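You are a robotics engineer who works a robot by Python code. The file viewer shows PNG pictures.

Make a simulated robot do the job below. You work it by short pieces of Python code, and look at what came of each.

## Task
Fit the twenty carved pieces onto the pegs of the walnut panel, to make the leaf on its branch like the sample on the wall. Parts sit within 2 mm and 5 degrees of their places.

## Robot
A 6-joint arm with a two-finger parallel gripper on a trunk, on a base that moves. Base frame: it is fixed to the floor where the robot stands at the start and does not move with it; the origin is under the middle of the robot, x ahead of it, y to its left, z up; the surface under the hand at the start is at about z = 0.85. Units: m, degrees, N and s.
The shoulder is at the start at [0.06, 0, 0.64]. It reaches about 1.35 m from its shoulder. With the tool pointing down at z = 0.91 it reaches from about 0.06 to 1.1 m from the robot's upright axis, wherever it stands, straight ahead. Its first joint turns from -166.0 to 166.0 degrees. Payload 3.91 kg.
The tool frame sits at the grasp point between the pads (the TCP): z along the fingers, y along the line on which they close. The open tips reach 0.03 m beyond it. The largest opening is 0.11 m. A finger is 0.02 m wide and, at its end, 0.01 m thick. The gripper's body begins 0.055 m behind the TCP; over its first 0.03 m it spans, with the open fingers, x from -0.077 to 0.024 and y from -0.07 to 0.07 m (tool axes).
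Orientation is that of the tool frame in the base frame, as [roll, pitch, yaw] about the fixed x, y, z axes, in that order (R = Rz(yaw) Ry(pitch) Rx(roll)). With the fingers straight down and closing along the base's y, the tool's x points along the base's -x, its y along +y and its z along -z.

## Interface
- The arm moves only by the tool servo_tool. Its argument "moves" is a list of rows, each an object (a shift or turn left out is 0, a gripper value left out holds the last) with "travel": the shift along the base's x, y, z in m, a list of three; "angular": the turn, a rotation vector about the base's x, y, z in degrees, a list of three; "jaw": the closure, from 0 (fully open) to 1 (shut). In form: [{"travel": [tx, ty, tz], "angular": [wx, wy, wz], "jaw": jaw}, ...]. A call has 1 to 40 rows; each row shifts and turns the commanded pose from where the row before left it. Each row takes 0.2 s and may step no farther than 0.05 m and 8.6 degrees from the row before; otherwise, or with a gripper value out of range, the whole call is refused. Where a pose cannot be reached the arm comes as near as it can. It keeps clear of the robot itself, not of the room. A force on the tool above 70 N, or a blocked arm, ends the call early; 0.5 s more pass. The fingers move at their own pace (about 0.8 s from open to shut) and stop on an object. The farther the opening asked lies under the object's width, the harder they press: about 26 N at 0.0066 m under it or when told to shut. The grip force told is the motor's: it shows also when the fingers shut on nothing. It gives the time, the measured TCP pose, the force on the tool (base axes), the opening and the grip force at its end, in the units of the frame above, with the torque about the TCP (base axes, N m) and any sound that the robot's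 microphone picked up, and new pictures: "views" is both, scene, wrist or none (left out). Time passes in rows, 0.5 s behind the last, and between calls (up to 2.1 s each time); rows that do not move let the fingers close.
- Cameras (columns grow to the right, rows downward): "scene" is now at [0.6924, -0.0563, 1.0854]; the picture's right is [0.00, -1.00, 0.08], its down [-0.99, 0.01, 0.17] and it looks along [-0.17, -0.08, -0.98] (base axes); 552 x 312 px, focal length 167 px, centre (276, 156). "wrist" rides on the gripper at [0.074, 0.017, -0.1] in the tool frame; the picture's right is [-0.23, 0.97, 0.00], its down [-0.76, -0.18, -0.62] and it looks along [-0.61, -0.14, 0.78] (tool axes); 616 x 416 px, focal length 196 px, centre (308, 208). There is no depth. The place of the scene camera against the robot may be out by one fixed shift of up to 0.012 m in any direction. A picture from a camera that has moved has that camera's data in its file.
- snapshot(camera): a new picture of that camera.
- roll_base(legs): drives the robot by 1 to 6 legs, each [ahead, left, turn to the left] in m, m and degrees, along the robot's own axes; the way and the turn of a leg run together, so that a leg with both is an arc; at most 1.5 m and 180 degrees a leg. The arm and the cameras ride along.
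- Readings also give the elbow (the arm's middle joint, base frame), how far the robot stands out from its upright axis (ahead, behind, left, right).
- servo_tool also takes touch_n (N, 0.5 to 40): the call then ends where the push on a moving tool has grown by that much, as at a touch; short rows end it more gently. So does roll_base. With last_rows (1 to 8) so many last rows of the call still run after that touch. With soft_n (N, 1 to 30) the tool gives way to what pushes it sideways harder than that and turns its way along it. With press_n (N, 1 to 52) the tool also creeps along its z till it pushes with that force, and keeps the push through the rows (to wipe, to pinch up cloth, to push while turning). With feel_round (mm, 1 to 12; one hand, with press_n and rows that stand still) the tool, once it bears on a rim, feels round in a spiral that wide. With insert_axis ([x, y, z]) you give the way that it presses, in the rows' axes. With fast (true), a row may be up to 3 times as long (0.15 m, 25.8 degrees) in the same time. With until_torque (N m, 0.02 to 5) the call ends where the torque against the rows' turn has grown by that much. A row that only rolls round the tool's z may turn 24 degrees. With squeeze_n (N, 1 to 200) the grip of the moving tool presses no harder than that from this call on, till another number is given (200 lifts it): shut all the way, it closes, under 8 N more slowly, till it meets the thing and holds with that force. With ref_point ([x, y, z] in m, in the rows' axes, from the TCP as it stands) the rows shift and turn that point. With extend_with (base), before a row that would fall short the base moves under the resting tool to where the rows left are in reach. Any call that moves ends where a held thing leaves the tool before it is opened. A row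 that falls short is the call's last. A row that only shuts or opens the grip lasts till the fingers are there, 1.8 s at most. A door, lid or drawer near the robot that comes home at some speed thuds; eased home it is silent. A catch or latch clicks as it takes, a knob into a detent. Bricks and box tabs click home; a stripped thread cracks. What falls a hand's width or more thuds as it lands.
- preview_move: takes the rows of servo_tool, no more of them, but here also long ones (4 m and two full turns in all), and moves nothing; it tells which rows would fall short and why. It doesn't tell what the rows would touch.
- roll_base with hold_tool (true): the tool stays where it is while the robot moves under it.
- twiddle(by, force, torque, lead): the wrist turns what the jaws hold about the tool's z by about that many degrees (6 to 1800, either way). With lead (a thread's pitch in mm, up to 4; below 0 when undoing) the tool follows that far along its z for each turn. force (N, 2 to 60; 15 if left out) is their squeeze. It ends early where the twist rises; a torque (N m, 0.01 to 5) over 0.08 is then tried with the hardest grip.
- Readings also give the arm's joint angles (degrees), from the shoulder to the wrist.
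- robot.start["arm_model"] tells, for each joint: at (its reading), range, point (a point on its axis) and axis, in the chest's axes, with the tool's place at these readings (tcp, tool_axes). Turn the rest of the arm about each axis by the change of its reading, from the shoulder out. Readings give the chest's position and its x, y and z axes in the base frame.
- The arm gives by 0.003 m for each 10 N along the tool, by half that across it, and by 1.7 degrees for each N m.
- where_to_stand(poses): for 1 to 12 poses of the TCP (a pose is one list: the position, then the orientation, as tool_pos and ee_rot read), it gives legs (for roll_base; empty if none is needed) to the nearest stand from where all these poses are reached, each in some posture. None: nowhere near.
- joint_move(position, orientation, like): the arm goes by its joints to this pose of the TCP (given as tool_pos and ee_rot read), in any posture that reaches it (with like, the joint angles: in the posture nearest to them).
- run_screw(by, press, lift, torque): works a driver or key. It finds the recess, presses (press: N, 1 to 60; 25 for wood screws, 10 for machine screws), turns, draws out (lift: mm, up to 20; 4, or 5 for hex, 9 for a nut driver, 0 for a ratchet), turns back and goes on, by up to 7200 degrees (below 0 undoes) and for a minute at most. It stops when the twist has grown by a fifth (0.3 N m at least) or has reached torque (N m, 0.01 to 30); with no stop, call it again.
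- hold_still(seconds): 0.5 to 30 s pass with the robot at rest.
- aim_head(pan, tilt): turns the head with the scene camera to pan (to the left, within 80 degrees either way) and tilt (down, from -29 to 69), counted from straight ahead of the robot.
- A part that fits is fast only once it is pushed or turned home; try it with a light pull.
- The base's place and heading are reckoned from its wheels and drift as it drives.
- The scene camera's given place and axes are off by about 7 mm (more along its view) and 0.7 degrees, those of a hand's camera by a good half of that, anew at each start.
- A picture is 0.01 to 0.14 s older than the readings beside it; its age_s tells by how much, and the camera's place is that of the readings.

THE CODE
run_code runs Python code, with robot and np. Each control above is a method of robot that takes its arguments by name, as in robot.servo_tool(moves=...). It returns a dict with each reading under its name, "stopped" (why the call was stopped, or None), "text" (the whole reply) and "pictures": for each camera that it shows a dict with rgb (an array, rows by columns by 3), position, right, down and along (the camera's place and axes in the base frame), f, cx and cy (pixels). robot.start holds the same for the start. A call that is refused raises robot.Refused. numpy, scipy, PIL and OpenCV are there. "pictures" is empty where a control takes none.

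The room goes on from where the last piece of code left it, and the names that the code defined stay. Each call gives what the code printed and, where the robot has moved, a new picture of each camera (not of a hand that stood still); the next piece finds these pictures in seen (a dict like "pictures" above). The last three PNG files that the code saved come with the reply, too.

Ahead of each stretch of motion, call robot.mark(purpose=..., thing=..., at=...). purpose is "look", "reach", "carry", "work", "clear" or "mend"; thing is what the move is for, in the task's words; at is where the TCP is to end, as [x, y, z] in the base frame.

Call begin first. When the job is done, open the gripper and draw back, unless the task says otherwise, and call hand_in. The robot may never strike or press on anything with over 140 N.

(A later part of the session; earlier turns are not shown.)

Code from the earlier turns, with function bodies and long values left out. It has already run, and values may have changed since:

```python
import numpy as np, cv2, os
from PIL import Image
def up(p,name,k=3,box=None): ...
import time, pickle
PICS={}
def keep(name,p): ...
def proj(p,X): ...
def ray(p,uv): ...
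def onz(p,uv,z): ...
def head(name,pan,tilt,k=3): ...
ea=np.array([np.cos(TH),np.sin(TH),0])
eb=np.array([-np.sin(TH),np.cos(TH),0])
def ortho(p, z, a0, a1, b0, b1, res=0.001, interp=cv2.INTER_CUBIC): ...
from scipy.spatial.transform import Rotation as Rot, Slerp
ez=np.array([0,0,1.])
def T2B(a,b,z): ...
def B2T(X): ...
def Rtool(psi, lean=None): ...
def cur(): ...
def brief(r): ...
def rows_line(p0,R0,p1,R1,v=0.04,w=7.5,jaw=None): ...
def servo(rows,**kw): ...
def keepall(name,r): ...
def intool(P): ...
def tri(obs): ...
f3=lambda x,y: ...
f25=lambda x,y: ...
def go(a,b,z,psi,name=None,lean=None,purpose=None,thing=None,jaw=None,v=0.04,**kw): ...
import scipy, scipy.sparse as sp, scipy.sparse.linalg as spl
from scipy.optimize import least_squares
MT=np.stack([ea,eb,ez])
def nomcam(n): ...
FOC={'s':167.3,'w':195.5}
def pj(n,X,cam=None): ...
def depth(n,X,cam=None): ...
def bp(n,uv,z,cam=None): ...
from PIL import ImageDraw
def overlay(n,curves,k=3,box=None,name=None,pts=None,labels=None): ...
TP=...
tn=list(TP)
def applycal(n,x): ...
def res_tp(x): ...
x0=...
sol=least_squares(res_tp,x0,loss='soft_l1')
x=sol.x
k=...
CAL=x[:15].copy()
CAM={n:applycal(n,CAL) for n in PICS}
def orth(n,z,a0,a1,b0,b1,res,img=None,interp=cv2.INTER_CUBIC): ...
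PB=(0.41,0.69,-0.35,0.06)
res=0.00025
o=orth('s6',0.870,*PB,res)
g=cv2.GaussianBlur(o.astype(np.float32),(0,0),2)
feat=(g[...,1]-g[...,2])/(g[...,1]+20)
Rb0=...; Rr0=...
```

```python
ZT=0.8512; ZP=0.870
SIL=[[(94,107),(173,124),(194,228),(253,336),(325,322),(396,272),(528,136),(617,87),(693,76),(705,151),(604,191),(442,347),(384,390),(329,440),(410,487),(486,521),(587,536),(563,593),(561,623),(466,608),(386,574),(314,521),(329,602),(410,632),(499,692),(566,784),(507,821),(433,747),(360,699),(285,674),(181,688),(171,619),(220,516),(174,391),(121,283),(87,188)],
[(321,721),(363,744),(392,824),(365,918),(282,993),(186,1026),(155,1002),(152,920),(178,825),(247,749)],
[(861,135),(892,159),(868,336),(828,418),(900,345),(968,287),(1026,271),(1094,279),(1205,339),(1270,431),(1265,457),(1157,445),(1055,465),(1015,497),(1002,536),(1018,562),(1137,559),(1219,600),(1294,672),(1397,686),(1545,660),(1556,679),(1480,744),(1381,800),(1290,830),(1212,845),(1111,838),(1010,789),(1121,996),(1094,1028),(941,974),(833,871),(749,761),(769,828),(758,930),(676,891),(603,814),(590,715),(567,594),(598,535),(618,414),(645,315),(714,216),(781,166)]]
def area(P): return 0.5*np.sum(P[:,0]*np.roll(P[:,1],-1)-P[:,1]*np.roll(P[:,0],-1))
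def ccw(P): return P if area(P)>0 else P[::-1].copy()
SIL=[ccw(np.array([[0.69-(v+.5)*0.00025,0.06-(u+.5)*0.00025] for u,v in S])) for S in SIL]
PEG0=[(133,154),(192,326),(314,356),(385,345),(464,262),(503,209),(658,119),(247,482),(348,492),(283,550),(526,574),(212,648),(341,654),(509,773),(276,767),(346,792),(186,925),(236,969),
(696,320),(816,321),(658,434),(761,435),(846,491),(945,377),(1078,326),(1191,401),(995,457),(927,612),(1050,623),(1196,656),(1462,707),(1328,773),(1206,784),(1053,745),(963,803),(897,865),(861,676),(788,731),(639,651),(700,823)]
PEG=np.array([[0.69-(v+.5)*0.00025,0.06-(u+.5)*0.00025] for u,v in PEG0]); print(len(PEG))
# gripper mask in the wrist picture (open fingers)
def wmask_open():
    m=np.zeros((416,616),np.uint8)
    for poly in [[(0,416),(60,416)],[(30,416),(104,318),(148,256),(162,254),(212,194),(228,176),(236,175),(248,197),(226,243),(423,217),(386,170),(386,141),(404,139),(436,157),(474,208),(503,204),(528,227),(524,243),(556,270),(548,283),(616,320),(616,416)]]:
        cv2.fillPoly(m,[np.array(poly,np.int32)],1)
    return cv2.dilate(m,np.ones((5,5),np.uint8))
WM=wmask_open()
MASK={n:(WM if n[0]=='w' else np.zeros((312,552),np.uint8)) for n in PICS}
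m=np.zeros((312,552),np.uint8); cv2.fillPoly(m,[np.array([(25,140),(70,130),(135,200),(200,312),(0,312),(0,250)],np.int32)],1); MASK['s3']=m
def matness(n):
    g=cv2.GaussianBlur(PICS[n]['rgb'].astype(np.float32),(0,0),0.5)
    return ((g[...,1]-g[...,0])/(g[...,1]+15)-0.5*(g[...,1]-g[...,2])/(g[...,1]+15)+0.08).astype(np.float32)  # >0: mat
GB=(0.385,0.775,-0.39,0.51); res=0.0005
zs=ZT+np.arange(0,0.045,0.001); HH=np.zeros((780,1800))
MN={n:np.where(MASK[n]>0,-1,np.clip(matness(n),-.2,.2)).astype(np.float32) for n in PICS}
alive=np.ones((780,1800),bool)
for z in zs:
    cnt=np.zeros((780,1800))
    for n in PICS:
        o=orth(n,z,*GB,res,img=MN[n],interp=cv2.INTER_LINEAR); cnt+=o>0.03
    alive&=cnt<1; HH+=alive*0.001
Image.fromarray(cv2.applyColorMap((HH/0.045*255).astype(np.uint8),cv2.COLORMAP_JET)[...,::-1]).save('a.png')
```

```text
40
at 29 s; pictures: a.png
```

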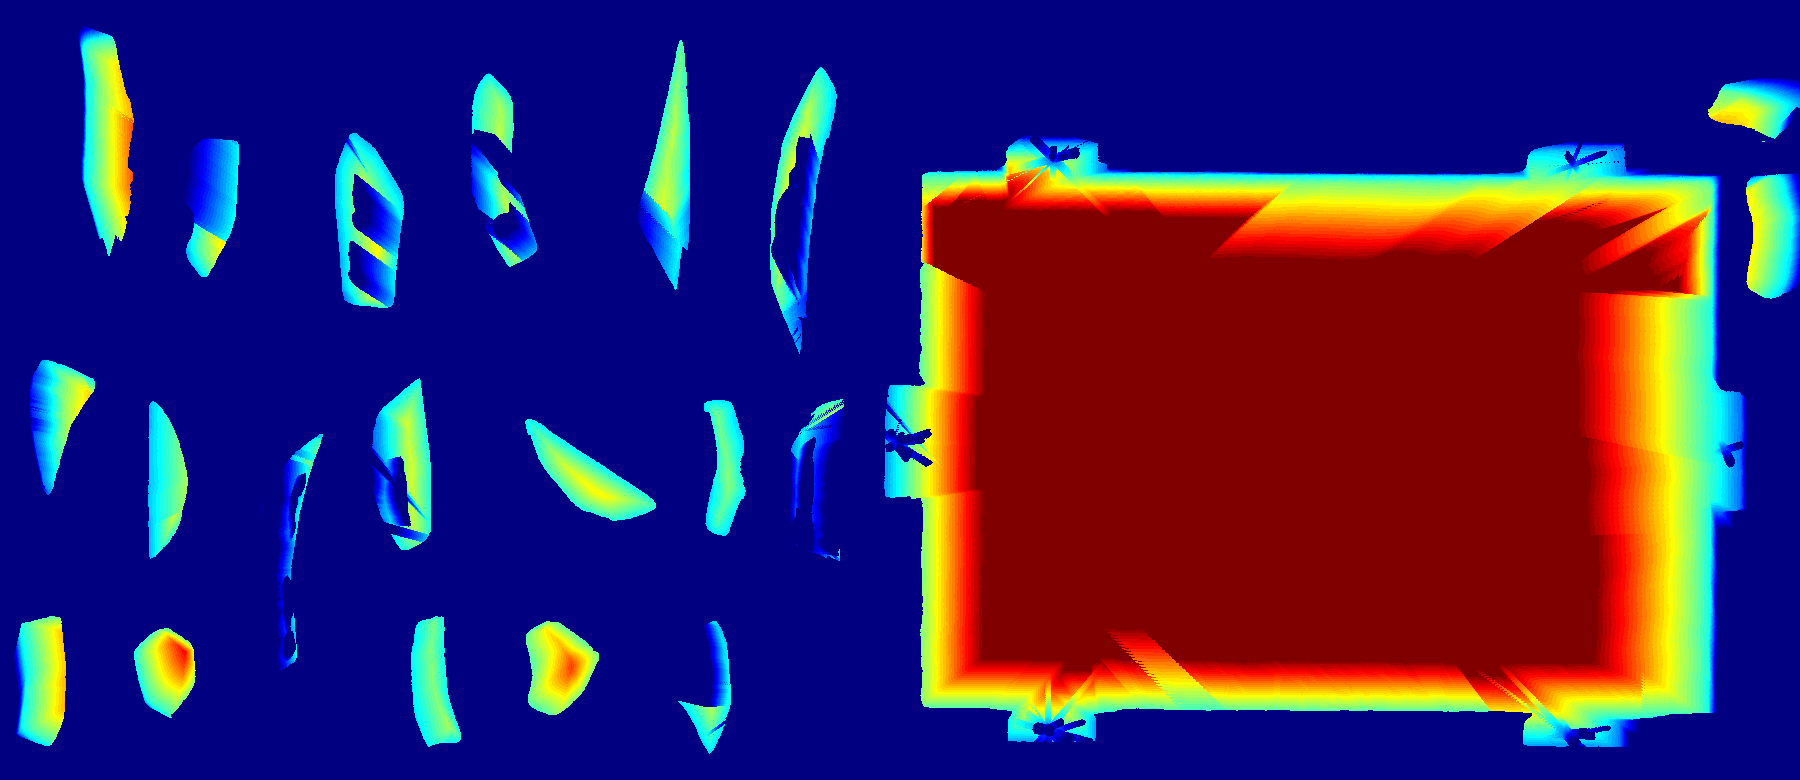

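```python
MN={n:np.where((MASK[n]>0)|(cv2.dilate(PICS[n]['rgb'][...,0],np.ones((2,2),np.uint8))>205),-.2,np.clip(matness(n),-.2,.2)).astype(np.float32) for n in PICS}
HH=np.zeros((780,1800)); alive=np.ones((780,1800),bool); zs=ZT+np.arange(0,0.036,0.001)
for z in zs:
    cnt=np.zeros((780,1800))
    for n in PICS:
        o=orth(n,z,*GB,res,img=MN[n],interp=cv2.INTER_LINEAR); cnt+=o>0.01
    alive&=cnt<1; HH+=alive*0.001
Image.fromarray(cv2.applyColorMap((HH/0.036*255).astype(np.uint8),cv2.COLORMAP_JET)[...,::-1]).save('a.png')
up(PICS['s11'],'b.png',8,box=(80,10,290,190))
```

```text
at 29 s; pictures: a.png, b.png
```

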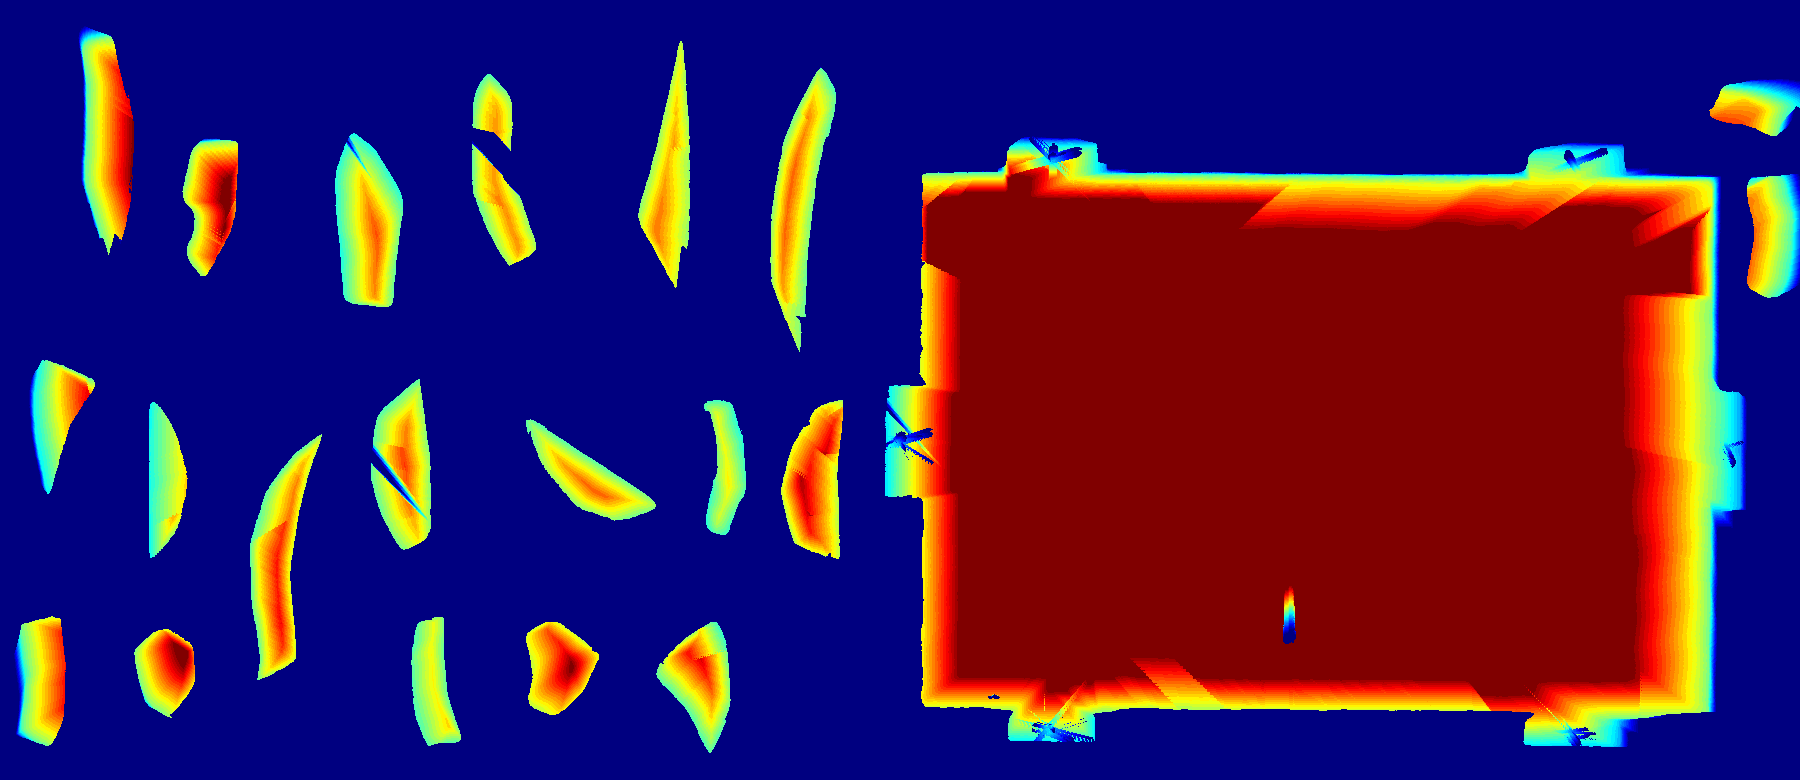

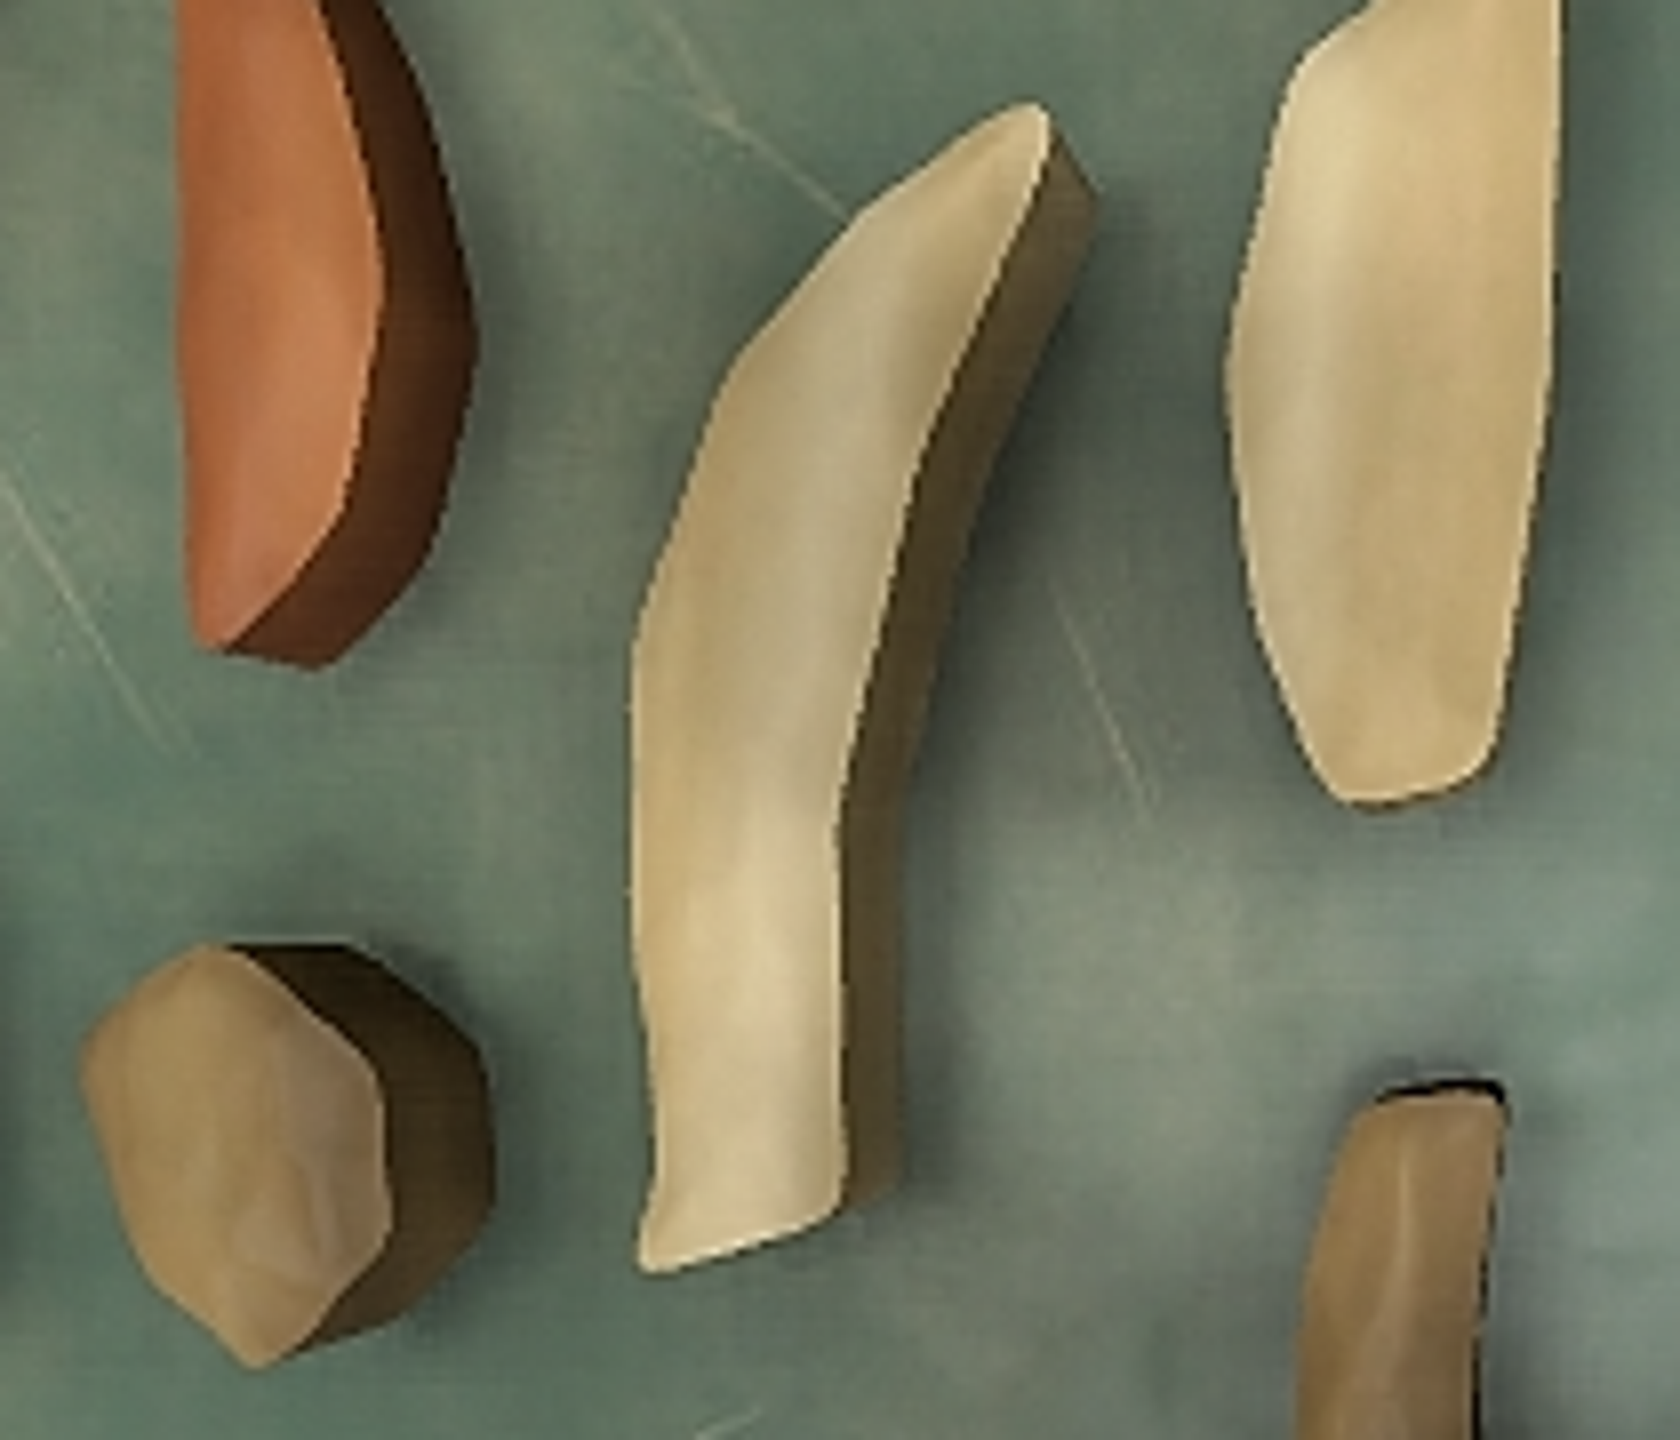

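```python
lib=r'''
def resample(P,step,H=None):
    Q=np.vstack([P,P[:1]]); s=np.r_[0,np.cumsum(np.linalg.norm(np.diff(Q,axis=0),axis=1))]
    n=max(12,int(round(s[-1]/step))); t=np.arange(n)*s[-1]/n
    R=np.stack([np.interp(t,s,Q[:,0]),np.interp(t,s,Q[:,1])],1)
    return R if H is None else (R,np.interp(t,s,np.r_[H,H[0]]))
def normals(P):
    t=np.roll(P,-1,0)-np.roll(P,1,0); t/=np.linalg.norm(t,axis=1)[:,None]; return t,np.stack([t[:,1],-t[:,0]],1)
def x3(P,z): return np.column_stack([P,np.broadcast_to(z,(len(P),))])
FIMG={}
def fimg(n):
    if n not in FIMG: FIMG[n]=PICS[n]['rgb'].astype(np.float32)
    return FIMG[n]
def edge_find(n,uv,nn,w,R):
    # uv points, nn outward image normals, w colour weights (inside minus outside); returns offset, strength, colours
    ss=np.arange(-R-2.5,R+2.51,0.25); tt=np.stack([-nn[:,1],nn[:,0]],1); prof=0
    for o in (-0.6,0,0.6):
        q=(uv[:,None,:]+ss[None,:,None]*nn[:,None,:]+o*tt[:,None,:]-0.5).astype(np.float32)
        prof=prof+cv2.remap(fimg(n),q[...,0],q[...,1],cv2.INTER_CUBIC,borderMode=cv2.BORDER_REPLICATE)/3
    w=w/np.linalg.norm(w,axis=-1,keepdims=True); v=(prof*w[:,None,:]).sum(-1)
    D=np.zeros_like(v); D[:,3:-3]=0.5*(v[:,:-6]-v[:,6:])+0.5*(v[:,1:-5]-v[:,5:-1])
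    sc=D*np.exp(-0.25*(ss/(R+0.5))**2)[None]; sc[:,np.abs(ss)>R+1e-6]=-1e9
    k=sc.argmax(1); i=np.arange(len(uv))
    for _ in range(2):
        k=np.clip(k+(D[i,k+1]>D[i,k])*1-((D[i,k-1]>D[i,k])&(D[i,k+1]<=D[i,k]))*1,9,len(ss)-10)
    a,b,c=D[i,k-1],D[i,k],D[i,k+1]; ok=(b>=a)&(b>=c)
    off=ss[k]+0.25*np.clip(0.5*(a-c)/np.minimum(a-2*b+c,-1e-6),-1,1)
    return off,np.where(ok,b,0),prof[i,k-7],prof[i,k+7]
def imgnormal(n,X,T,Nn,cam=None):
    uv=pj(n,X,cam); t=pj(n,X+1e-4*T,cam)-uv; L=np.linalg.norm(t,axis=1); t/=L[:,None]+1e-12
    nn=np.stack([t[:,1],-t[:,0]],1); o=pj(n,X+1e-4*Nn,cam)-uv
    nn*=np.sign((nn*o).sum(1)+1e-15)[:,None]; return uv,nn,L/1e-4
def inimg(n,uv,X,m=4,cam=None):
    h,w=PICS[n]['rgb'].shape[:2]
    ok=(uv[:,0]>m)&(uv[:,0]<w-m)&(uv[:,1]>m)&(uv[:,1]<h-m)&(depth(n,X,cam)>0.015)
    ii=np.where(ok)[0]; ok[ii]=MASK[n][uv[ii,1].astype(int),uv[ii,0].astype(int)]==0
    return ok
def gvec(n,X,nn,cam=None):
    c,R=cam if cam is not None else CAM[n]; d=(X-c)@R; f=FOC[n[0]]
    g=np.stack([nn[:,0]/d[:,2],nn[:,1]/d[:,2],-(nn[:,0]*d[:,0]+nn[:,1]*d[:,1])/d[:,2]**2],1)*f
    return g@R.T
HR=0.0005; HA0,HB0=0.37,-0.42; HSH=(840,1920)
def topx(P): return np.round(np.stack([(P[:,1]-HB0)/HR,(P[:,0]-HA0)/HR],1)*16).astype(np.int32)
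def heightmap(items,grow=0):
    M=np.zeros(HSH,np.float32)
    for P,z in sorted(items,key=lambda t:t[1]):
        cv2.fillPoly(M,[topx(P)],float(z),shift=4)
    if grow>0: M=cv2.dilate(M,cv2.getStructuringElement(cv2.MORPH_ELLIPSE,(2*grow+1,2*grow+1)))
    if grow<0: M=cv2.erode(M,cv2.getStructuringElement(cv2.MORPH_ELLIPSE,(-2*grow+1,-2*grow+1)))
    return M
def blocked(c,X,M,dzs):
    d=c-X; d=d/d[:,2:3]; Q=X[:,None,:]+dzs[None,:,None]*d[:,None,:]
    i=np.clip(np.round((Q[...,0]-HA0)/HR).astype(int),0,HSH[0]-1); j=np.clip(np.round((Q[...,1]-HB0)/HR).astype(int),0,HSH[1]-1)
    return (M[i,j]>Q[...,2]).any(1)
def circle(p,r,k=12): t=np.arange(k)*2*np.pi/k; return p+r*np.stack([np.cos(t),np.sin(t)],1)
WCOL={'pale':dict(back=(1.0,0.3,-0.1),bot=(0.45,-0.45,-0.75),front=(1,1,0.7)),'brown':dict(back=(0.8,-0.3,-0.5),bot=(0.0,-0.65,-0.7),front=(1,0.8,0.5)),'orange':dict(back=(0.8,-0.35,-0.45),bot=(0.2,-0.7,-0.65),front=(1,0.6,0.4))}
def piece_samples(n,P,H,z0,cls,cam=None,maxback=0.9,minside=2.6):
    # returns list of (type, idx, X, uv, nn, scale)
    c,R=cam if cam is not None else CAM[n]; t,nr=normals(P); Xt=x3(P,z0+H); Xb=x3(P,z0)
    Tt=np.roll(Xt,-1,0)-np.roll(Xt,1,0); Tt/=np.linalg.norm(Tt,axis=1)[:,None]; N3=x3(nr,0)
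    with np.errstate(all='ignore'):
        ut,nt,st=imgnormal(n,Xt,Tt,N3,cam); ub,nb,sb=imgnormal(n,Xb,x3(t,0),N3,cam)
    side=((ub-ut)*nt).sum(1); slope=((c[:2]-P)*nr).sum(1)/(c[2]-z0-H)
    okt=inimg(n,ut,Xt,cam=cam); okb=inimg(n,ub,Xb,cam=cam); out=[]
    for ty,m,X,u,nn,s_ in (('front',okt&(side>minside)&(slope>0),Xt,ut,nt,st),('back',okt&(side<0.15)&(slope>-maxback),Xt,ut,nt,st),('bot',okb&(side>minside)&(slope>0),Xb,ub,nb,sb)):
        i=np.where(m)[0]
        if len(i): out.append((ty,i,X[i],u[i],nn[i],s_[i]))
    return out
def ismat(c): return ((c[:,1]-c[:,0])-0.5*(c[:,1]-c[:,2]))/(c[:,1]+15)+0.08
'''
open('lib1.py','w').write(lib); exec(lib)
cen={1:(0.70,0.457),2:(0.672,0.404),3:(0.66,0.325),4:(0.69,0.262),5:(0.675,0.175),6:(0.67,0.112),7:(0.575,0.484),8:(0.535,0.428),9:(0.495,0.373),10:(0.54,0.306),11:(0.533,0.215),12:(0.54,0.146),13:(0.533,0.102),14:(0.433,0.488),15:(0.44,0.427),16:(0.434,0.295),17:(0.442,0.23),18:(0.435,0.158)}
CLS={i:'pale' for i in range(1,21)}; CLS.update({i:'brown' for i in (12,14,15,16,17,19,20)}); CLS.update({8:'orange',11:'orange'})
cnt=np.zeros((780,1800))
for n in PICS:
    if n[0]=='s' and n!='s3':
        for z in (ZT+0.002,ZT+0.012): cnt+=orth(n,z,*GB,res,img=MN[n],interp=cv2.INTER_LINEAR)>0.0
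mm=cv2.morphologyEx((cnt<1).astype(np.uint8),cv2.MORPH_OPEN,cv2.getStructuringElement(cv2.MORPH_ELLIPSE,(3,3)))
cs,_=cv2.findContours(mm,cv2.RETR_EXTERNAL,cv2.CHAIN_APPROX_NONE)
PC={}
for c in cs:
    P=np.stack([GB[1]-(c[:,0,1]+.5)*res,GB[3]-(c[:,0,0]+.5)*res],1)
    for i,q in cen.items():
        if cv2.pointPolygonTest((P*1000).astype(np.float32),(q[0]*1000,q[1]*1000),False)>0:
            P=scipy.ndimage.gaussian_filter1d(P,2,axis=0,mode='wrap'); P=resample(ccw(P),0.0015); PC[i]={'P':P,'H':np.full(len(P),0.018)}
P=bp('s8',np.array([(897,150),(920,120),(945,104),(965,118),(1003,168),(1030,222),(1041,265),(1038,312),(1020,323),(988,323),(978,295),(953,228),(920,185)])/3,ZT+0.017)[:,:2]; P=resample(ccw(P),0.0015); PC[20]={'P':P,'H':np.full(len(P),0.017)}
P=bp('s8',np.array([(738,25),(745,65),(757,95),(780,92),(830,68),(895,55),(904,35),(895,-8),(880,-25),(820,-20),(760,5)])/3,ZT+0.017)[:,:2]; P=resample(ccw(P),0.0015); PC[19]={'P':P,'H':np.full(len(P),0.017)}
print(sorted(PC))
# rim height: 1-D search of edge strength
for i,d in sorted(PC.items()):
    if i>18: continue
    hs=np.arange(0.012,0.032,0.0005); sc=np.zeros((len(hs),len(d['P'])))
    for k,h in enumerate(hs):
        for n in PICS:
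            if n[0]!='s': continue
            for ty,idx,X,uv,nn,s_ in piece_samples(n,d['P'],np.full(len(d['P']),h),ZT,CLS[i]):
                if ty=='bot': continue
                q=lambda o:cv2.remap(fimg(n),(uv+o*nn-.5)[None,:,0].astype(np.float32),(uv+o*nn-.5)[None,:,1].astype(np.float32),cv2.INTER_LINEAR)[0]
                w=np.array(WCOL[CLS[i]][ty]); sc[k,idx]+=np.clip((q(-1)-q(1))@w/np.linalg.norm(w),0,80)
    sc=scipy.ndimage.gaussian_filter1d(sc,7,axis=1,mode='wrap'); d['H']=scipy.ndimage.gaussian_filter1d(scipy.ndimage.median_filter(hs[sc.argmax(0)],15,mode='wrap'),4,mode='wrap')
    print(i,len(d['P']),(d['H'].min()*1000).round(1),(d['H'].max()*1000).round(1))
def allcurves(): return [(x3(d['P'],ZT),'cyan',True) for d in PC.values()]+[(x3(d['P'],ZT+d['H']),'red',True) for d in PC.values()]+[(x3(S,ZP),'blue',True) for S in SIL]
overlay('s14',allcurves(),name='a.png'); overlay('s11',allcurves(),name='b.png')
```

```text
[1, 2, 3, 4, 5, 6, 7, 8, 9, 10, 11, 12, 13, 14, 15, 16, 17, 18, 19, 20]
1 168 12.6 17.0
2 117 16.2 17.0
3 142 13.0 13.9
4 151 14.2 15.0
5 180 16.5 17.5
6 205 14.0 15.0
7 112 12.5 13.0
8 118 13.0 14.4
9 188 14.0 15.4
10 135 14.5 15.5
11 121 14.5 15.0
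12 110 12.0 13.5
13 134 16.0 17.0
14 110 12.4 16.4
15 84 15.6 16.4
16 109 14.0 14.5
17 95 17.5 19.0
18 113 12.0 13.5
at 29 s; pictures: a.png, b.png
```

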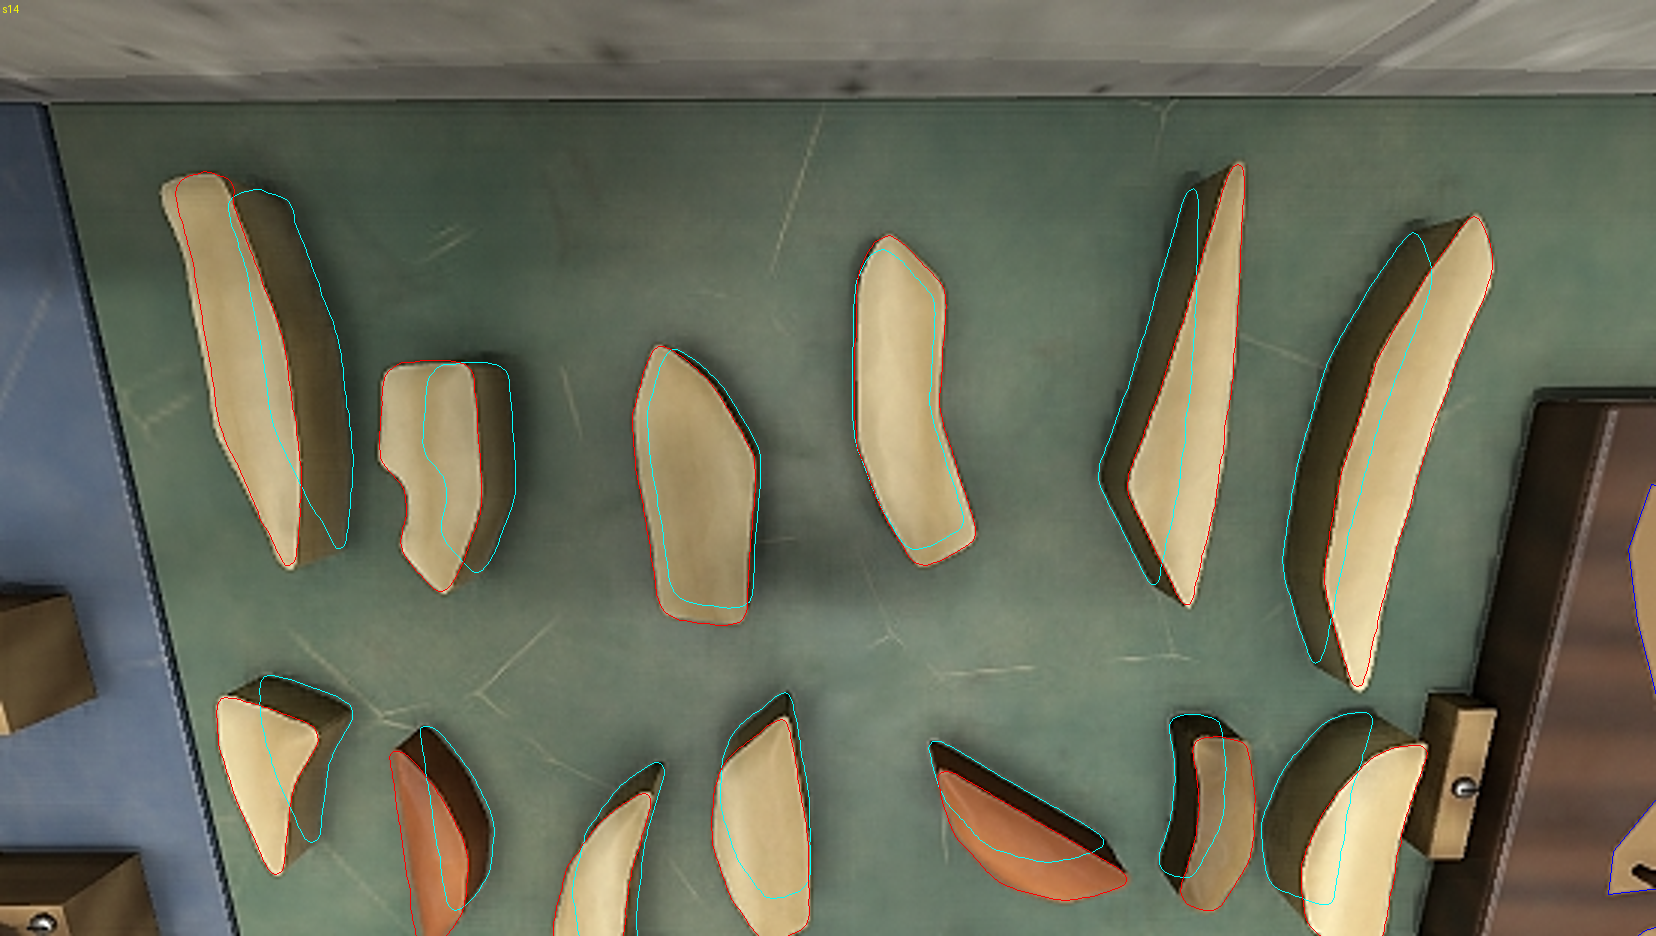

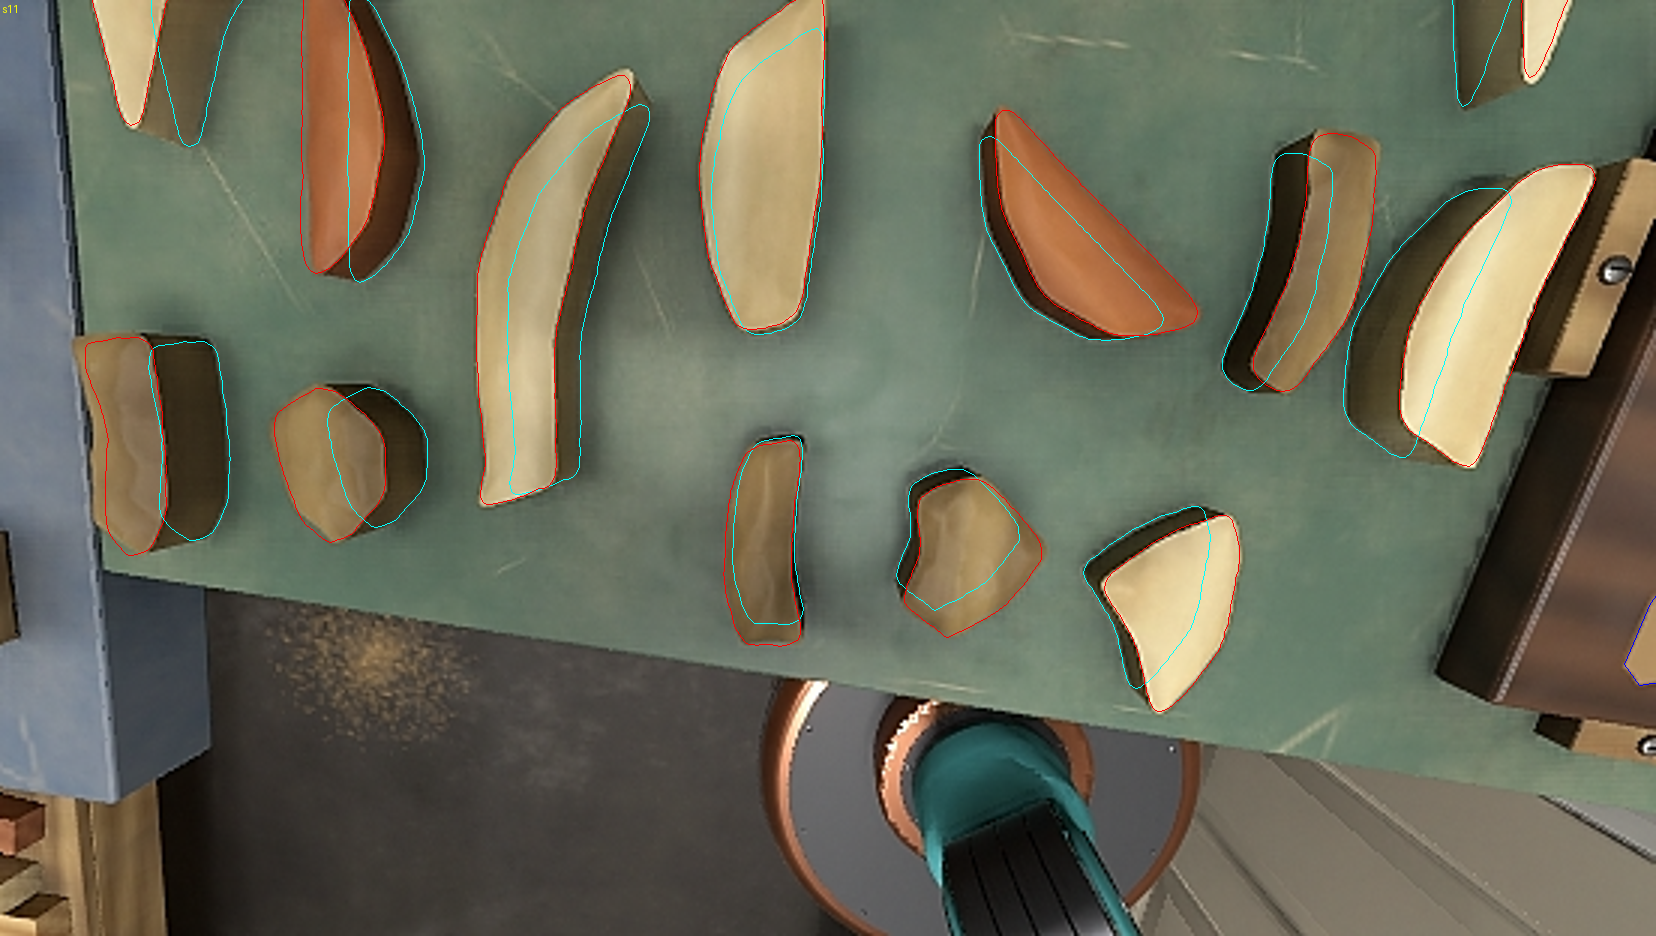

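```python
lib=r'''
def skew(v): return np.array([[0,-v[2],v[1]],[v[2],0,-v[0]],[-v[1],v[0],0]])
def rexp(v): return Rot.from_rotvec(v).as_matrix()
def rlog(R): return Rot.from_matrix(R).as_rotvec()
def tool_read(n):
    P=PICS[n]; return MT@P['tp'], MT@Rot.from_euler('xyz',P['rpy'],degrees=True).as_matrix()
def setcam(n):
    p,R=STOP[IMG[n][0]]; t,Rh=HE[IMG[n][1]]; CAM[n]=(p+R@t,R@Rh)
def sil_samples():
    out=[]
    for k,S in enumerate(SIL):
        for j in range(len(S)):
            A,B=S[j],S[(j+1)%len(S)]; L=np.linalg.norm(B-A); m=max(2,int((L-0.003)/0.0015))
            for u in np.linspace(min(.35,0.0015/L),1-min(.35,0.0015/L),m): out.append((k,j,(j+1)%len(S),u,*(A+u*(B-A)),*((B-A)/L)))
    o=np.array(out); P=o[:,4:6]; nr=np.stack([o[:,7],-o[:,6]],1)
    # free walnut width outside of each sample
    M=heightmap([(S,1) for S in SIL]); free=np.full(len(P),0.02)
    for dd in np.arange(0.012,0.0005,-0.0005):
        Q=P+dd*nr; free[M[np.round((Q[:,0]-HA0)/HR).astype(int),np.round((Q[:,1]-HB0)/HR).astype(int)]>0]=dd
    return o,P,nr,free
def peg_centroid(n,p,cam=None,hz=0.004):
    X=np.r_[p,ZP+hz]; c,R=cam if cam is not None else CAM[n]
    ring=np.vstack([x3(circle(p,0.0036),ZP),x3(circle(p,0.003),ZP+0.0085)]); uv=pj(n,ring,cam)
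    if not inimg(n,uv,ring,4,cam).all(): return None
    x0,y0=np.floor(uv.min(0)-3).astype(int); x1,y1=np.ceil(uv.max(0)+3).astype(int)
    g=fimg(n)[y0:y1,x0:x1]@np.array([.5,.5,0]); m=np.zeros(g.shape,np.uint8)
    cv2.fillConvexPoly(m,cv2.convexHull(np.round((uv-[x0,y0]-.5)*16).astype(np.int32)),1,shift=4)
    m1=cv2.dilate(m,np.ones((3,3),np.uint8)); ringv=g[(m1>0)&(m==0)]; bg=np.median(ringv)
    if ringv.min()<0.8*bg: return None
    al=np.clip((0.88*bg-g)/(0.3*bg),0,1)*m1
    if al.sum()<6: return None
    yy,xx=np.mgrid[y0:y1,x0:x1]+.5
    return np.array([(al*xx).sum(),(al*yy).sum()])/al.sum()
def panel_rect():
    return ccw(np.array(PANEL))
def run_ba(names,R=2.0,its=1,present=None,fixshape=False,verbose=True):
    global ZT,ZP,PEGZ,SHIFT
    for it in range(its):
        off={};k=0
        def add(key,m):
            nonlocal k; off[key]=k; k+=m
        for s_ in sorted({IMG[n][0] for n in names}): add(('stop',s_),6)
        for h in sorted({IMG[n][1] for n in names}): add(('he',h),6)
        add('mount',6); add('shift',3); add('ZT',1); add('ZP',1); add('PEGZ',1); add('f',2)
        for b in BIAS: add(('b',b),1)
        for i,S in enumerate(SIL): add(('sil',i),2*len(S))
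        add('peg',80)
        for i,d in PC.items(): add(('pn',i),len(d['P'])); add(('ph',i),len(d['P']))
        NP=k; I=[];Jx=[];V=[];Rr=[]; nrow=0; stats={}
        def push(r,cols,vals,w):
            nonlocal nrow
            r=np.atleast_1d(r); w=np.broadcast_to(w,r.shape); vals=np.atleast_2d(vals); cols=np.broadcast_to(cols,vals.shape)
            I.append(np.repeat(np.arange(nrow,nrow+len(r)),vals.shape[1])); Jx.append(cols.ravel()); V.append((vals*w[:,None]).ravel()); Rr.append(r*w); nrow+=len(r)
        def camJ(n,X,g,uv,nn):
            p,Rk=STOP[IMG[n][0]]; c,_=CAM[n]; P=PICS[n]
            v=np.hstack([-g,-np.cross(X-p,g),-g@Rk,-np.cross(X-c,g)@Rk,(((uv-[P['cx'],P['cy']])*nn).sum(1)/FOC[n[0]])[:,None]])
            cols=np.r_[off[('stop',IMG[n][0])]+np.arange(6),off[('he',IMG[n][1])]+np.arange(6),off['f']+(n[0]=='w')]
            return np.broadcast_to(cols,v.shape),v
        so,sP,sN,sfree=sil_samples(); dzs=np.arange(0.001,0.03,0.001); RES.clear()
        for n in names:
            c,_=CAM[n]; pres=[i for i in PC if present is None or present(n,i)]
            items=[(PC[i]['P'],ZT+PC[i]['H'].max()+0.003) for i in pres]+[(panel_rect(),ZP-0.0005)]+[(C,ZT+0.012) for C in CLEATS]
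            RES[n]=[]
            # silhouette
            if NOPANEL.get(n) is None:
                Mp=heightmap(items[:len(pres)]+[(circle(p,0.004),ZP+0.009) for p in PEG])
                X=x3(sP,ZP); uv,nn,sc=imgnormal(n,X,x3(so[:,6:8],0),x3(sN,0)); g=gvec(n,X,nn); gn=(g[:,:2]*sN).sum(1)
                ok=inimg(n,uv,X)&(gn*sfree>3.5)&(gn>250)&~blocked(c,X,Mp,dzs-0.001)
                if ok.sum()>3:
                    o,st,ci,co=edge_find(n,uv[ok],nn[ok],np.tile([.6,.7,.25],(ok.sum(),1)),R); r=-o+BIAS[n[0]+'sil']
                    w=(st>15)*np.sqrt(np.minimum(1,sc[ok]*0.0015/1.5))/0.15/np.sqrt(1+(r/(0.2*R))**2)
                    cols,v=camJ(n,X[ok],g[ok],uv[ok],nn[ok]); q=so[ok]; base=np.array([off[('sil',int(i))] for i in q[:,0]]); ja=base+2*q[:,1].astype(int); jb=base+2*q[:,2].astype(int); u=q[:,3:4]; gg=g[ok]
                    push(r,np.hstack([cols,np.stack([ja,ja+1,jb,jb+1,0*ja+off['ZP'],0*ja+off[('b',n[0]+'sil')]],1)]),np.hstack([v,gg[:,:2]*(1-u),gg[:,:2]*u,gg[:,2:],np.ones_like(u)]),w)
                    stats.setdefault(n[0]+'sil',[]).append(r[w>0]); RES[n].append(('sil',-1,np.where(ok)[0],uv[ok]+o[:,None]*nn[ok],r,w))
                for j,p in enumerate(PEG):
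                    if depth(n,np.r_[p,ZP])<0.02: continue
                    m=peg_centroid(n,p)
                    if m is None: continue
                    X=np.tile(np.r_[p,ZP+PEGZ],(2,1)); nn=np.eye(2); uv=pj(n,X); g=gvec(n,X,nn); r=uv[0]-m
                    cols,v=camJ(n,X,g,uv,nn); push(r,np.hstack([cols,np.tile([off['peg']+2*j,off['peg']+2*j+1,off['ZP'],off['PEGZ']],(2,1))]),np.hstack([v,g,g[:,2:]]),1/0.25/np.sqrt(1+(r/0.4)**2)); stats.setdefault(n[0]+'peg',[]).append(r)
            Mself=heightmap([(PC[i]['P'],ZT+PC[i]['H'].min()) for i in pres],-1)
            for i in pres:
                d=PC[i]; cc=np.r_[d['P'].mean(0),ZT]
                if depth(n,cc)<0.02: continue
                ss=piece_samples(n,d['P'],d['H'],ZT,CLS[i])
                if not ss: continue
                Mo=heightmap([t for t in items if t[0] is not d['P']],2); t,nr=normals(d['P'])
                for ty,idx,X,uv,nn,sc in ss:
                    g=gvec(n,X,nn); ok=~blocked(c,X,Mo,dzs)&(np.linalg.norm(g,axis=1)>400)
                    if ty=='bot': ok&=~blocked(c,X,Mself,dzs)
                    if ok.sum()<1: continue
                    idx,X,uv,nn,sc,g=idx[ok],X[ok],uv[ok],nn[ok],sc[ok],g[ok]; bk=n[0]+ty+('P' if CLS[i]=='pale' else 'D')
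                    o,st,ci,co=edge_find(n,uv,nn,np.tile(WCOL[CLS[i]][ty],(len(idx),1)),R); r=-o+BIAS[bk]
                    good=st>(12 if ty=='bot' else 18)
                    if ty!='front': good&=(ismat(co)>0)&(ismat(ci)<0.02)
                    else: good&=(ismat(co)<0.02)
                    sg=0.2 if ty=='bot' else 0.15
                    if n[0]=='w' and CLS[i]=='pale' and ty!='bot': sg=0.25
                    w=good*np.sqrt(np.minimum(1,sc*0.0015/1.5))/sg/np.sqrt(1+(r/(0.2*R))**2)
                    cols,v=camJ(n,X,g,uv,nn)
                    push(r,np.hstack([cols,np.stack([off[('pn',i)]+idx,off[('ph',i)]+idx,0*idx+off['ZT'],0*idx+off[('b',bk)]],1)]),np.hstack([v,np.stack([(g[:,:2]*nr[idx]).sum(1),g[:,2]*(ty!='bot'),g[:,2],np.ones(len(idx))],1)]),w)
                    stats.setdefault(bk,[]).append(r[w>0]); RES[n].append((ty,i,idx,uv+o[:,None]*nn,r,w))
        # priors: readings
        E3=np.eye(3); a3=np.arange(3); done=set()
        for n in names:
            sk,hk=IMG[n]; p,Rk=STOP[sk]; t,Rh=HE[hk]; o=off[('stop',sk)]; oh=off[('he',hk)]; PW=3.0
            if sk not in done:
                done.add(sk); pr,Rr_=tool_read(n); push(p-pr,(o+a3)[:,None],np.ones((3,1)),PW/0.0005); push(rlog(Rk@Rr_.T),(o+3+a3)[:,None],np.ones((3,1)),PW/0.0012)
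            cn,Rn=nomcam(n); c,Rc=CAM[n]
            if n[0]=='s':
                cn=cn+Rn@MOUNT[:3]+SHIFT; Rm=Rn@rexp(MOUNT[3:])
                push(c-cn,np.r_[o+np.arange(6),oh+a3,off['mount']+a3,off['shift']+a3][None],np.hstack([E3,-skew(c-p),Rk,-Rn,-E3]),PW/0.0006)
                push(rlog(Rc@Rm.T),np.r_[o+3+a3,oh+3+a3,off['mount']+3+a3][None],np.hstack([E3,Rk,-Rm]),PW/0.0015)
        if ('he','w') in off:
            t,Rh=HE['w']; push(t-np.array([0.074,0.017,-0.1005]),(off[('he','w')]+a3)[:,None],np.ones((3,1)),3/0.004)
        push(MOUNT,(off['mount']+np.arange(6))[:,None],np.ones((6,1)),3/np.r_[[0.007]*3,[0.012]*3]); push(SHIFT,(off['shift']+a3)[:,None],np.ones((3,1)),3/0.007)
        push(np.array([FOC['s']-167.3,FOC['w']-195.5]),(off['f']+np.arange(2))[:,None],np.ones((2,1)),FOCW)
        for b in BIAS: push(BIAS[b],[[off[('b',b)]]],[[1.]],3/0.1)
        for i,d in PC.items():
            P=d['P']; N=len(P); t,nr=normals(P); j=np.arange(N); jm=(j-1)%N; jp=(j+1)%N
            cv=((P[jm]+P[jp]-2*P)*nr).sum(1); w=1/0.00007/np.sqrt(1+(cv/0.00006)**2)
            push(cv,off[('pn',i)]+np.stack([jm,j,jp],1),np.stack([(nr[jm]*nr).sum(1),-2+0*cv,(nr[jp]*nr).sum(1)],1),w)
            push(d['H'][jp]-d['H'],off[('ph',i)]+np.stack([j,jp],1),np.tile([-1.,1.],(N,1)),HW)
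        A=sp.csr_matrix((np.concatenate(V),(np.concatenate(I),np.concatenate(Jx))),shape=(nrow,NP)); rr=np.concatenate(Rr)
        damp=np.full(NP,1/0.002**2); damp[off['f']:off['f']+2+len(BIAS)]=1e-2
        for key in off:
            if key[0] in('stop','he'): damp[off[key]:off[key]+6]=1/0.05**2
        dx=-spl.spsolve((A.T@A+sp.diags(damp)).tocsc(),A.T@rr)
        for key,o in off.items():
            if key[0]=='stop': p,Rk=STOP[key[1]]; STOP[key[1]]=(p+dx[o:o+3],rexp(dx[o+3:o+6])@Rk)
            elif key[0]=='he': t,Rh=HE[key[1]]; HE[key[1]]=(t+dx[o:o+3],rexp(dx[o+3:o+6])@Rh)
            elif key[0]=='b': BIAS[key[1]]+=dx[o]
            elif key[0]=='sil': SIL[key[1]]+=dx[o:o+2*len(SIL[key[1]])].reshape(-1,2)
        MOUNT[:]+=dx[off['mount']:off['mount']+6]; SHIFT=SHIFT+dx[off['shift']:off['shift']+3]; ZT+=dx[off['ZT']]; ZP+=dx[off['ZP']]; PEGZ+=dx[off['PEGZ']]; FOC['s']+=dx[off['f']]; FOC['w']+=dx[off['f']+1]
        PEG[:]+=dx[off['peg']:off['peg']+80].reshape(-1,2)
        for i,d in PC.items():
            N=len(d['P']); t,nr=normals(d['P']); dn=np.clip(dx[off[('pn',i)]:off[('pn',i)]+N],-.001,.001)
            P=d['P']+nr*dn[:,None]; H=d['H']+dx[off[('ph',i)]:off[('ph',i)]+N]
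            t,nr=normals(P); P=P+0.5*t*((np.roll(P,1,0)+np.roll(P,-1,0)-2*P)*t).sum(1)[:,None]*0.8
            d['P'],d['H']=P,H
        for n in names: setcam(n)
        if verbose: print('R',R,'ZT %.4f ZP %.4f pz %.4f'%(ZT,ZP,PEGZ),{k:round(float(1.48*np.median(np.abs(np.concatenate(v)))),2) for k,v in sorted(stats.items())},{k:round(v,1) for k,v in FOC.items()})
'''
open('lib2.py','w').write(lib); exec(lib)
def opx(u,v): return [0.69-(v+.5)*0.00025,0.06-(u+.5)*0.00025]
PANEL=[opx(31,13),opx(1615,27),opx(1605,1090),opx(22,1078)]
def rect(a0,a1,b0,b1): return np.array([[a0,b0],[a1,b0],[a1,b1],[a0,b1]])
CLEATS=[rect(0.686,0.703,-0.042,0.010),rect(0.684,0.701,-0.302,-0.250),rect(0.403,0.42,-0.04,0.012),rect(0.400,0.417,-0.30,-0.248),rect(0.528,0.580,0.053,0.070),rect(0.525,0.577,-0.361,-0.343)]
STOP={};HE={};IMG={};RES={};NOPANEL={}
for n in PICS:
    i=int(n[1:]); sk='0' if i<=5 else ('6' if i==7 else str(i)); hk='w' if n[0]=='w' else ('h8' if i>=8 else ('h5' if i in(5,6) else 'h%d'%i))
    IMG[n]=(sk,hk)
    if sk not in STOP: STOP[sk]=tool_read(n)
    if hk not in HE: p,R=STOP[sk]; c,Rc=CAM[n]; HE[hk]=(R.T@(c-p),R.T@Rc)
MOUNT=CAL[:6].copy(); SHIFT=CAL[12:15].copy(); PEGZ=0.004; FOCW=100.; HW=1/0.00003
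BIAS={c+t+k:0. for c in 'sw' for t in('front','back','bot') for k in 'PD'}; BIAS['ssil']=0.; BIAS['wsil']=0.
for i,d in PC.items(): d['H'][:]=np.median(d['H'])
NAMES=list(PICS)
for n in NAMES: setcam(n)
t0=time.time(); run_ba(NAMES,3.0,3); run_ba(NAMES,2.0,2); print(time.time()-t0)
overlay('s14',allcurves(),name='a.png'); overlay('s9',allcurves(),name='b.png'); overlay('w12',allcurves(),k=2.5,name='c.png')
```

```text
R 3.0 ZT 0.8518 ZP 0.8702 pz 0.0032 {'sbackD': 0.66, 'sbackP': 0.54, 'sbotD': 0.98, 'sbotP': 1.02, 'sfrontD': 1.0, 'sfrontP': 0.83, 'speg': 0.34, 'ssil': 0.37, 'wbackD': 0.83, 'wbackP': 0.66, 'wbotD': 1.31, 'wbotP': 1.24, 'wfrontD': 1.07, 'wfrontP': 1.09, 'wpeg': 0.6, 'wsil': 0.88} {'s': np.float64(167.3), 'w': np.float64(195.5)}
R 3.0 ZT 0.8520 ZP 0.8702 pz 0.0032 {'sbackD': 0.24, 'sbackP': 0.19, 'sbotD': 0.35, 'sbotP': 0.31, 'sfrontD': 0.35, 'sfrontP': 0.23, 'speg': 0.18, 'ssil': 0.18, 'wbackD': 0.25, 'wbackP': 0.2, 'wbotD': 0.24, 'wbotP': 0.23, 'wfrontD': 0.27, 'wfrontP': 0.23, 'wpeg': 0.22, 'wsil': 0.21} {'s': np.float64(167.3), 'w': np.float64(195.5)}
R 3.0 ZT 0.8521 ZP 0.8702 pz 0.0031 {'sbackD': 0.23, 'sbackP': 0.16, 'sbotD': 0.22, 'sbotP': 0.21, 'sfrontD': 0.22, 'sfrontP': 0.16, 'speg': 0.16, 'ssil': 0.17, 'wbackD': 0.25, 'wbackP': 0.2, 'wbotD': 0.18, 'wbotP': 0.22, 'wfrontD': 0.21, 'wfrontP': 0.2, 'wpeg': 0.29, 'wsil': 0.25} {'s': np.float64(167.3), 'w': np.float64(195.5)}
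R 2.0 ZT 0.8521 ZP 0.8703 pz 0.0031 {'sbackD': 0.22, 'sbackP': 0.16, 'sbotD': 0.21, 'sbotP': 0.2, 'sfrontD': 0.21, 'sfrontP': 0.16, 'speg': 0.15, 'ssil': 0.15, 'wbackD': 0.27, 'wbackP': 0.23, 'wbotD': 0.2, 'wbotP': 0.25, 'wfrontD': 0.22, 'wfrontP': 0.22, 'wpeg': 0.32, 'wsil': 0.26} {'s': np.float64(167.3), 'w': np.float64(195.5)}
R 2.0 ZT 0.8521 ZP 0.8703 pz 0.0031 {'sbackD': 0.21, 'sbackP': 0.15, 'sbotD': 0.2, 'sbotP': 0.2, 'sfrontD': 0.2, 'sfrontP': 0.16, 'speg': 0.15, 'ssil': 0.14, 'wbackD': 0.28, 'wbackP': 0.24, 'wbotD': 0.21, 'wbotP': 0.26, 'wfrontD': 0.22, 'wfrontP': 0.22, 'wpeg': 0.32, 'wsil': 0.27} {'s': np.float64(167.3), 'w': np.float64(195.5)}
21.70487904548645
at 29 s; pictures: a.png, b.png, c.png
```

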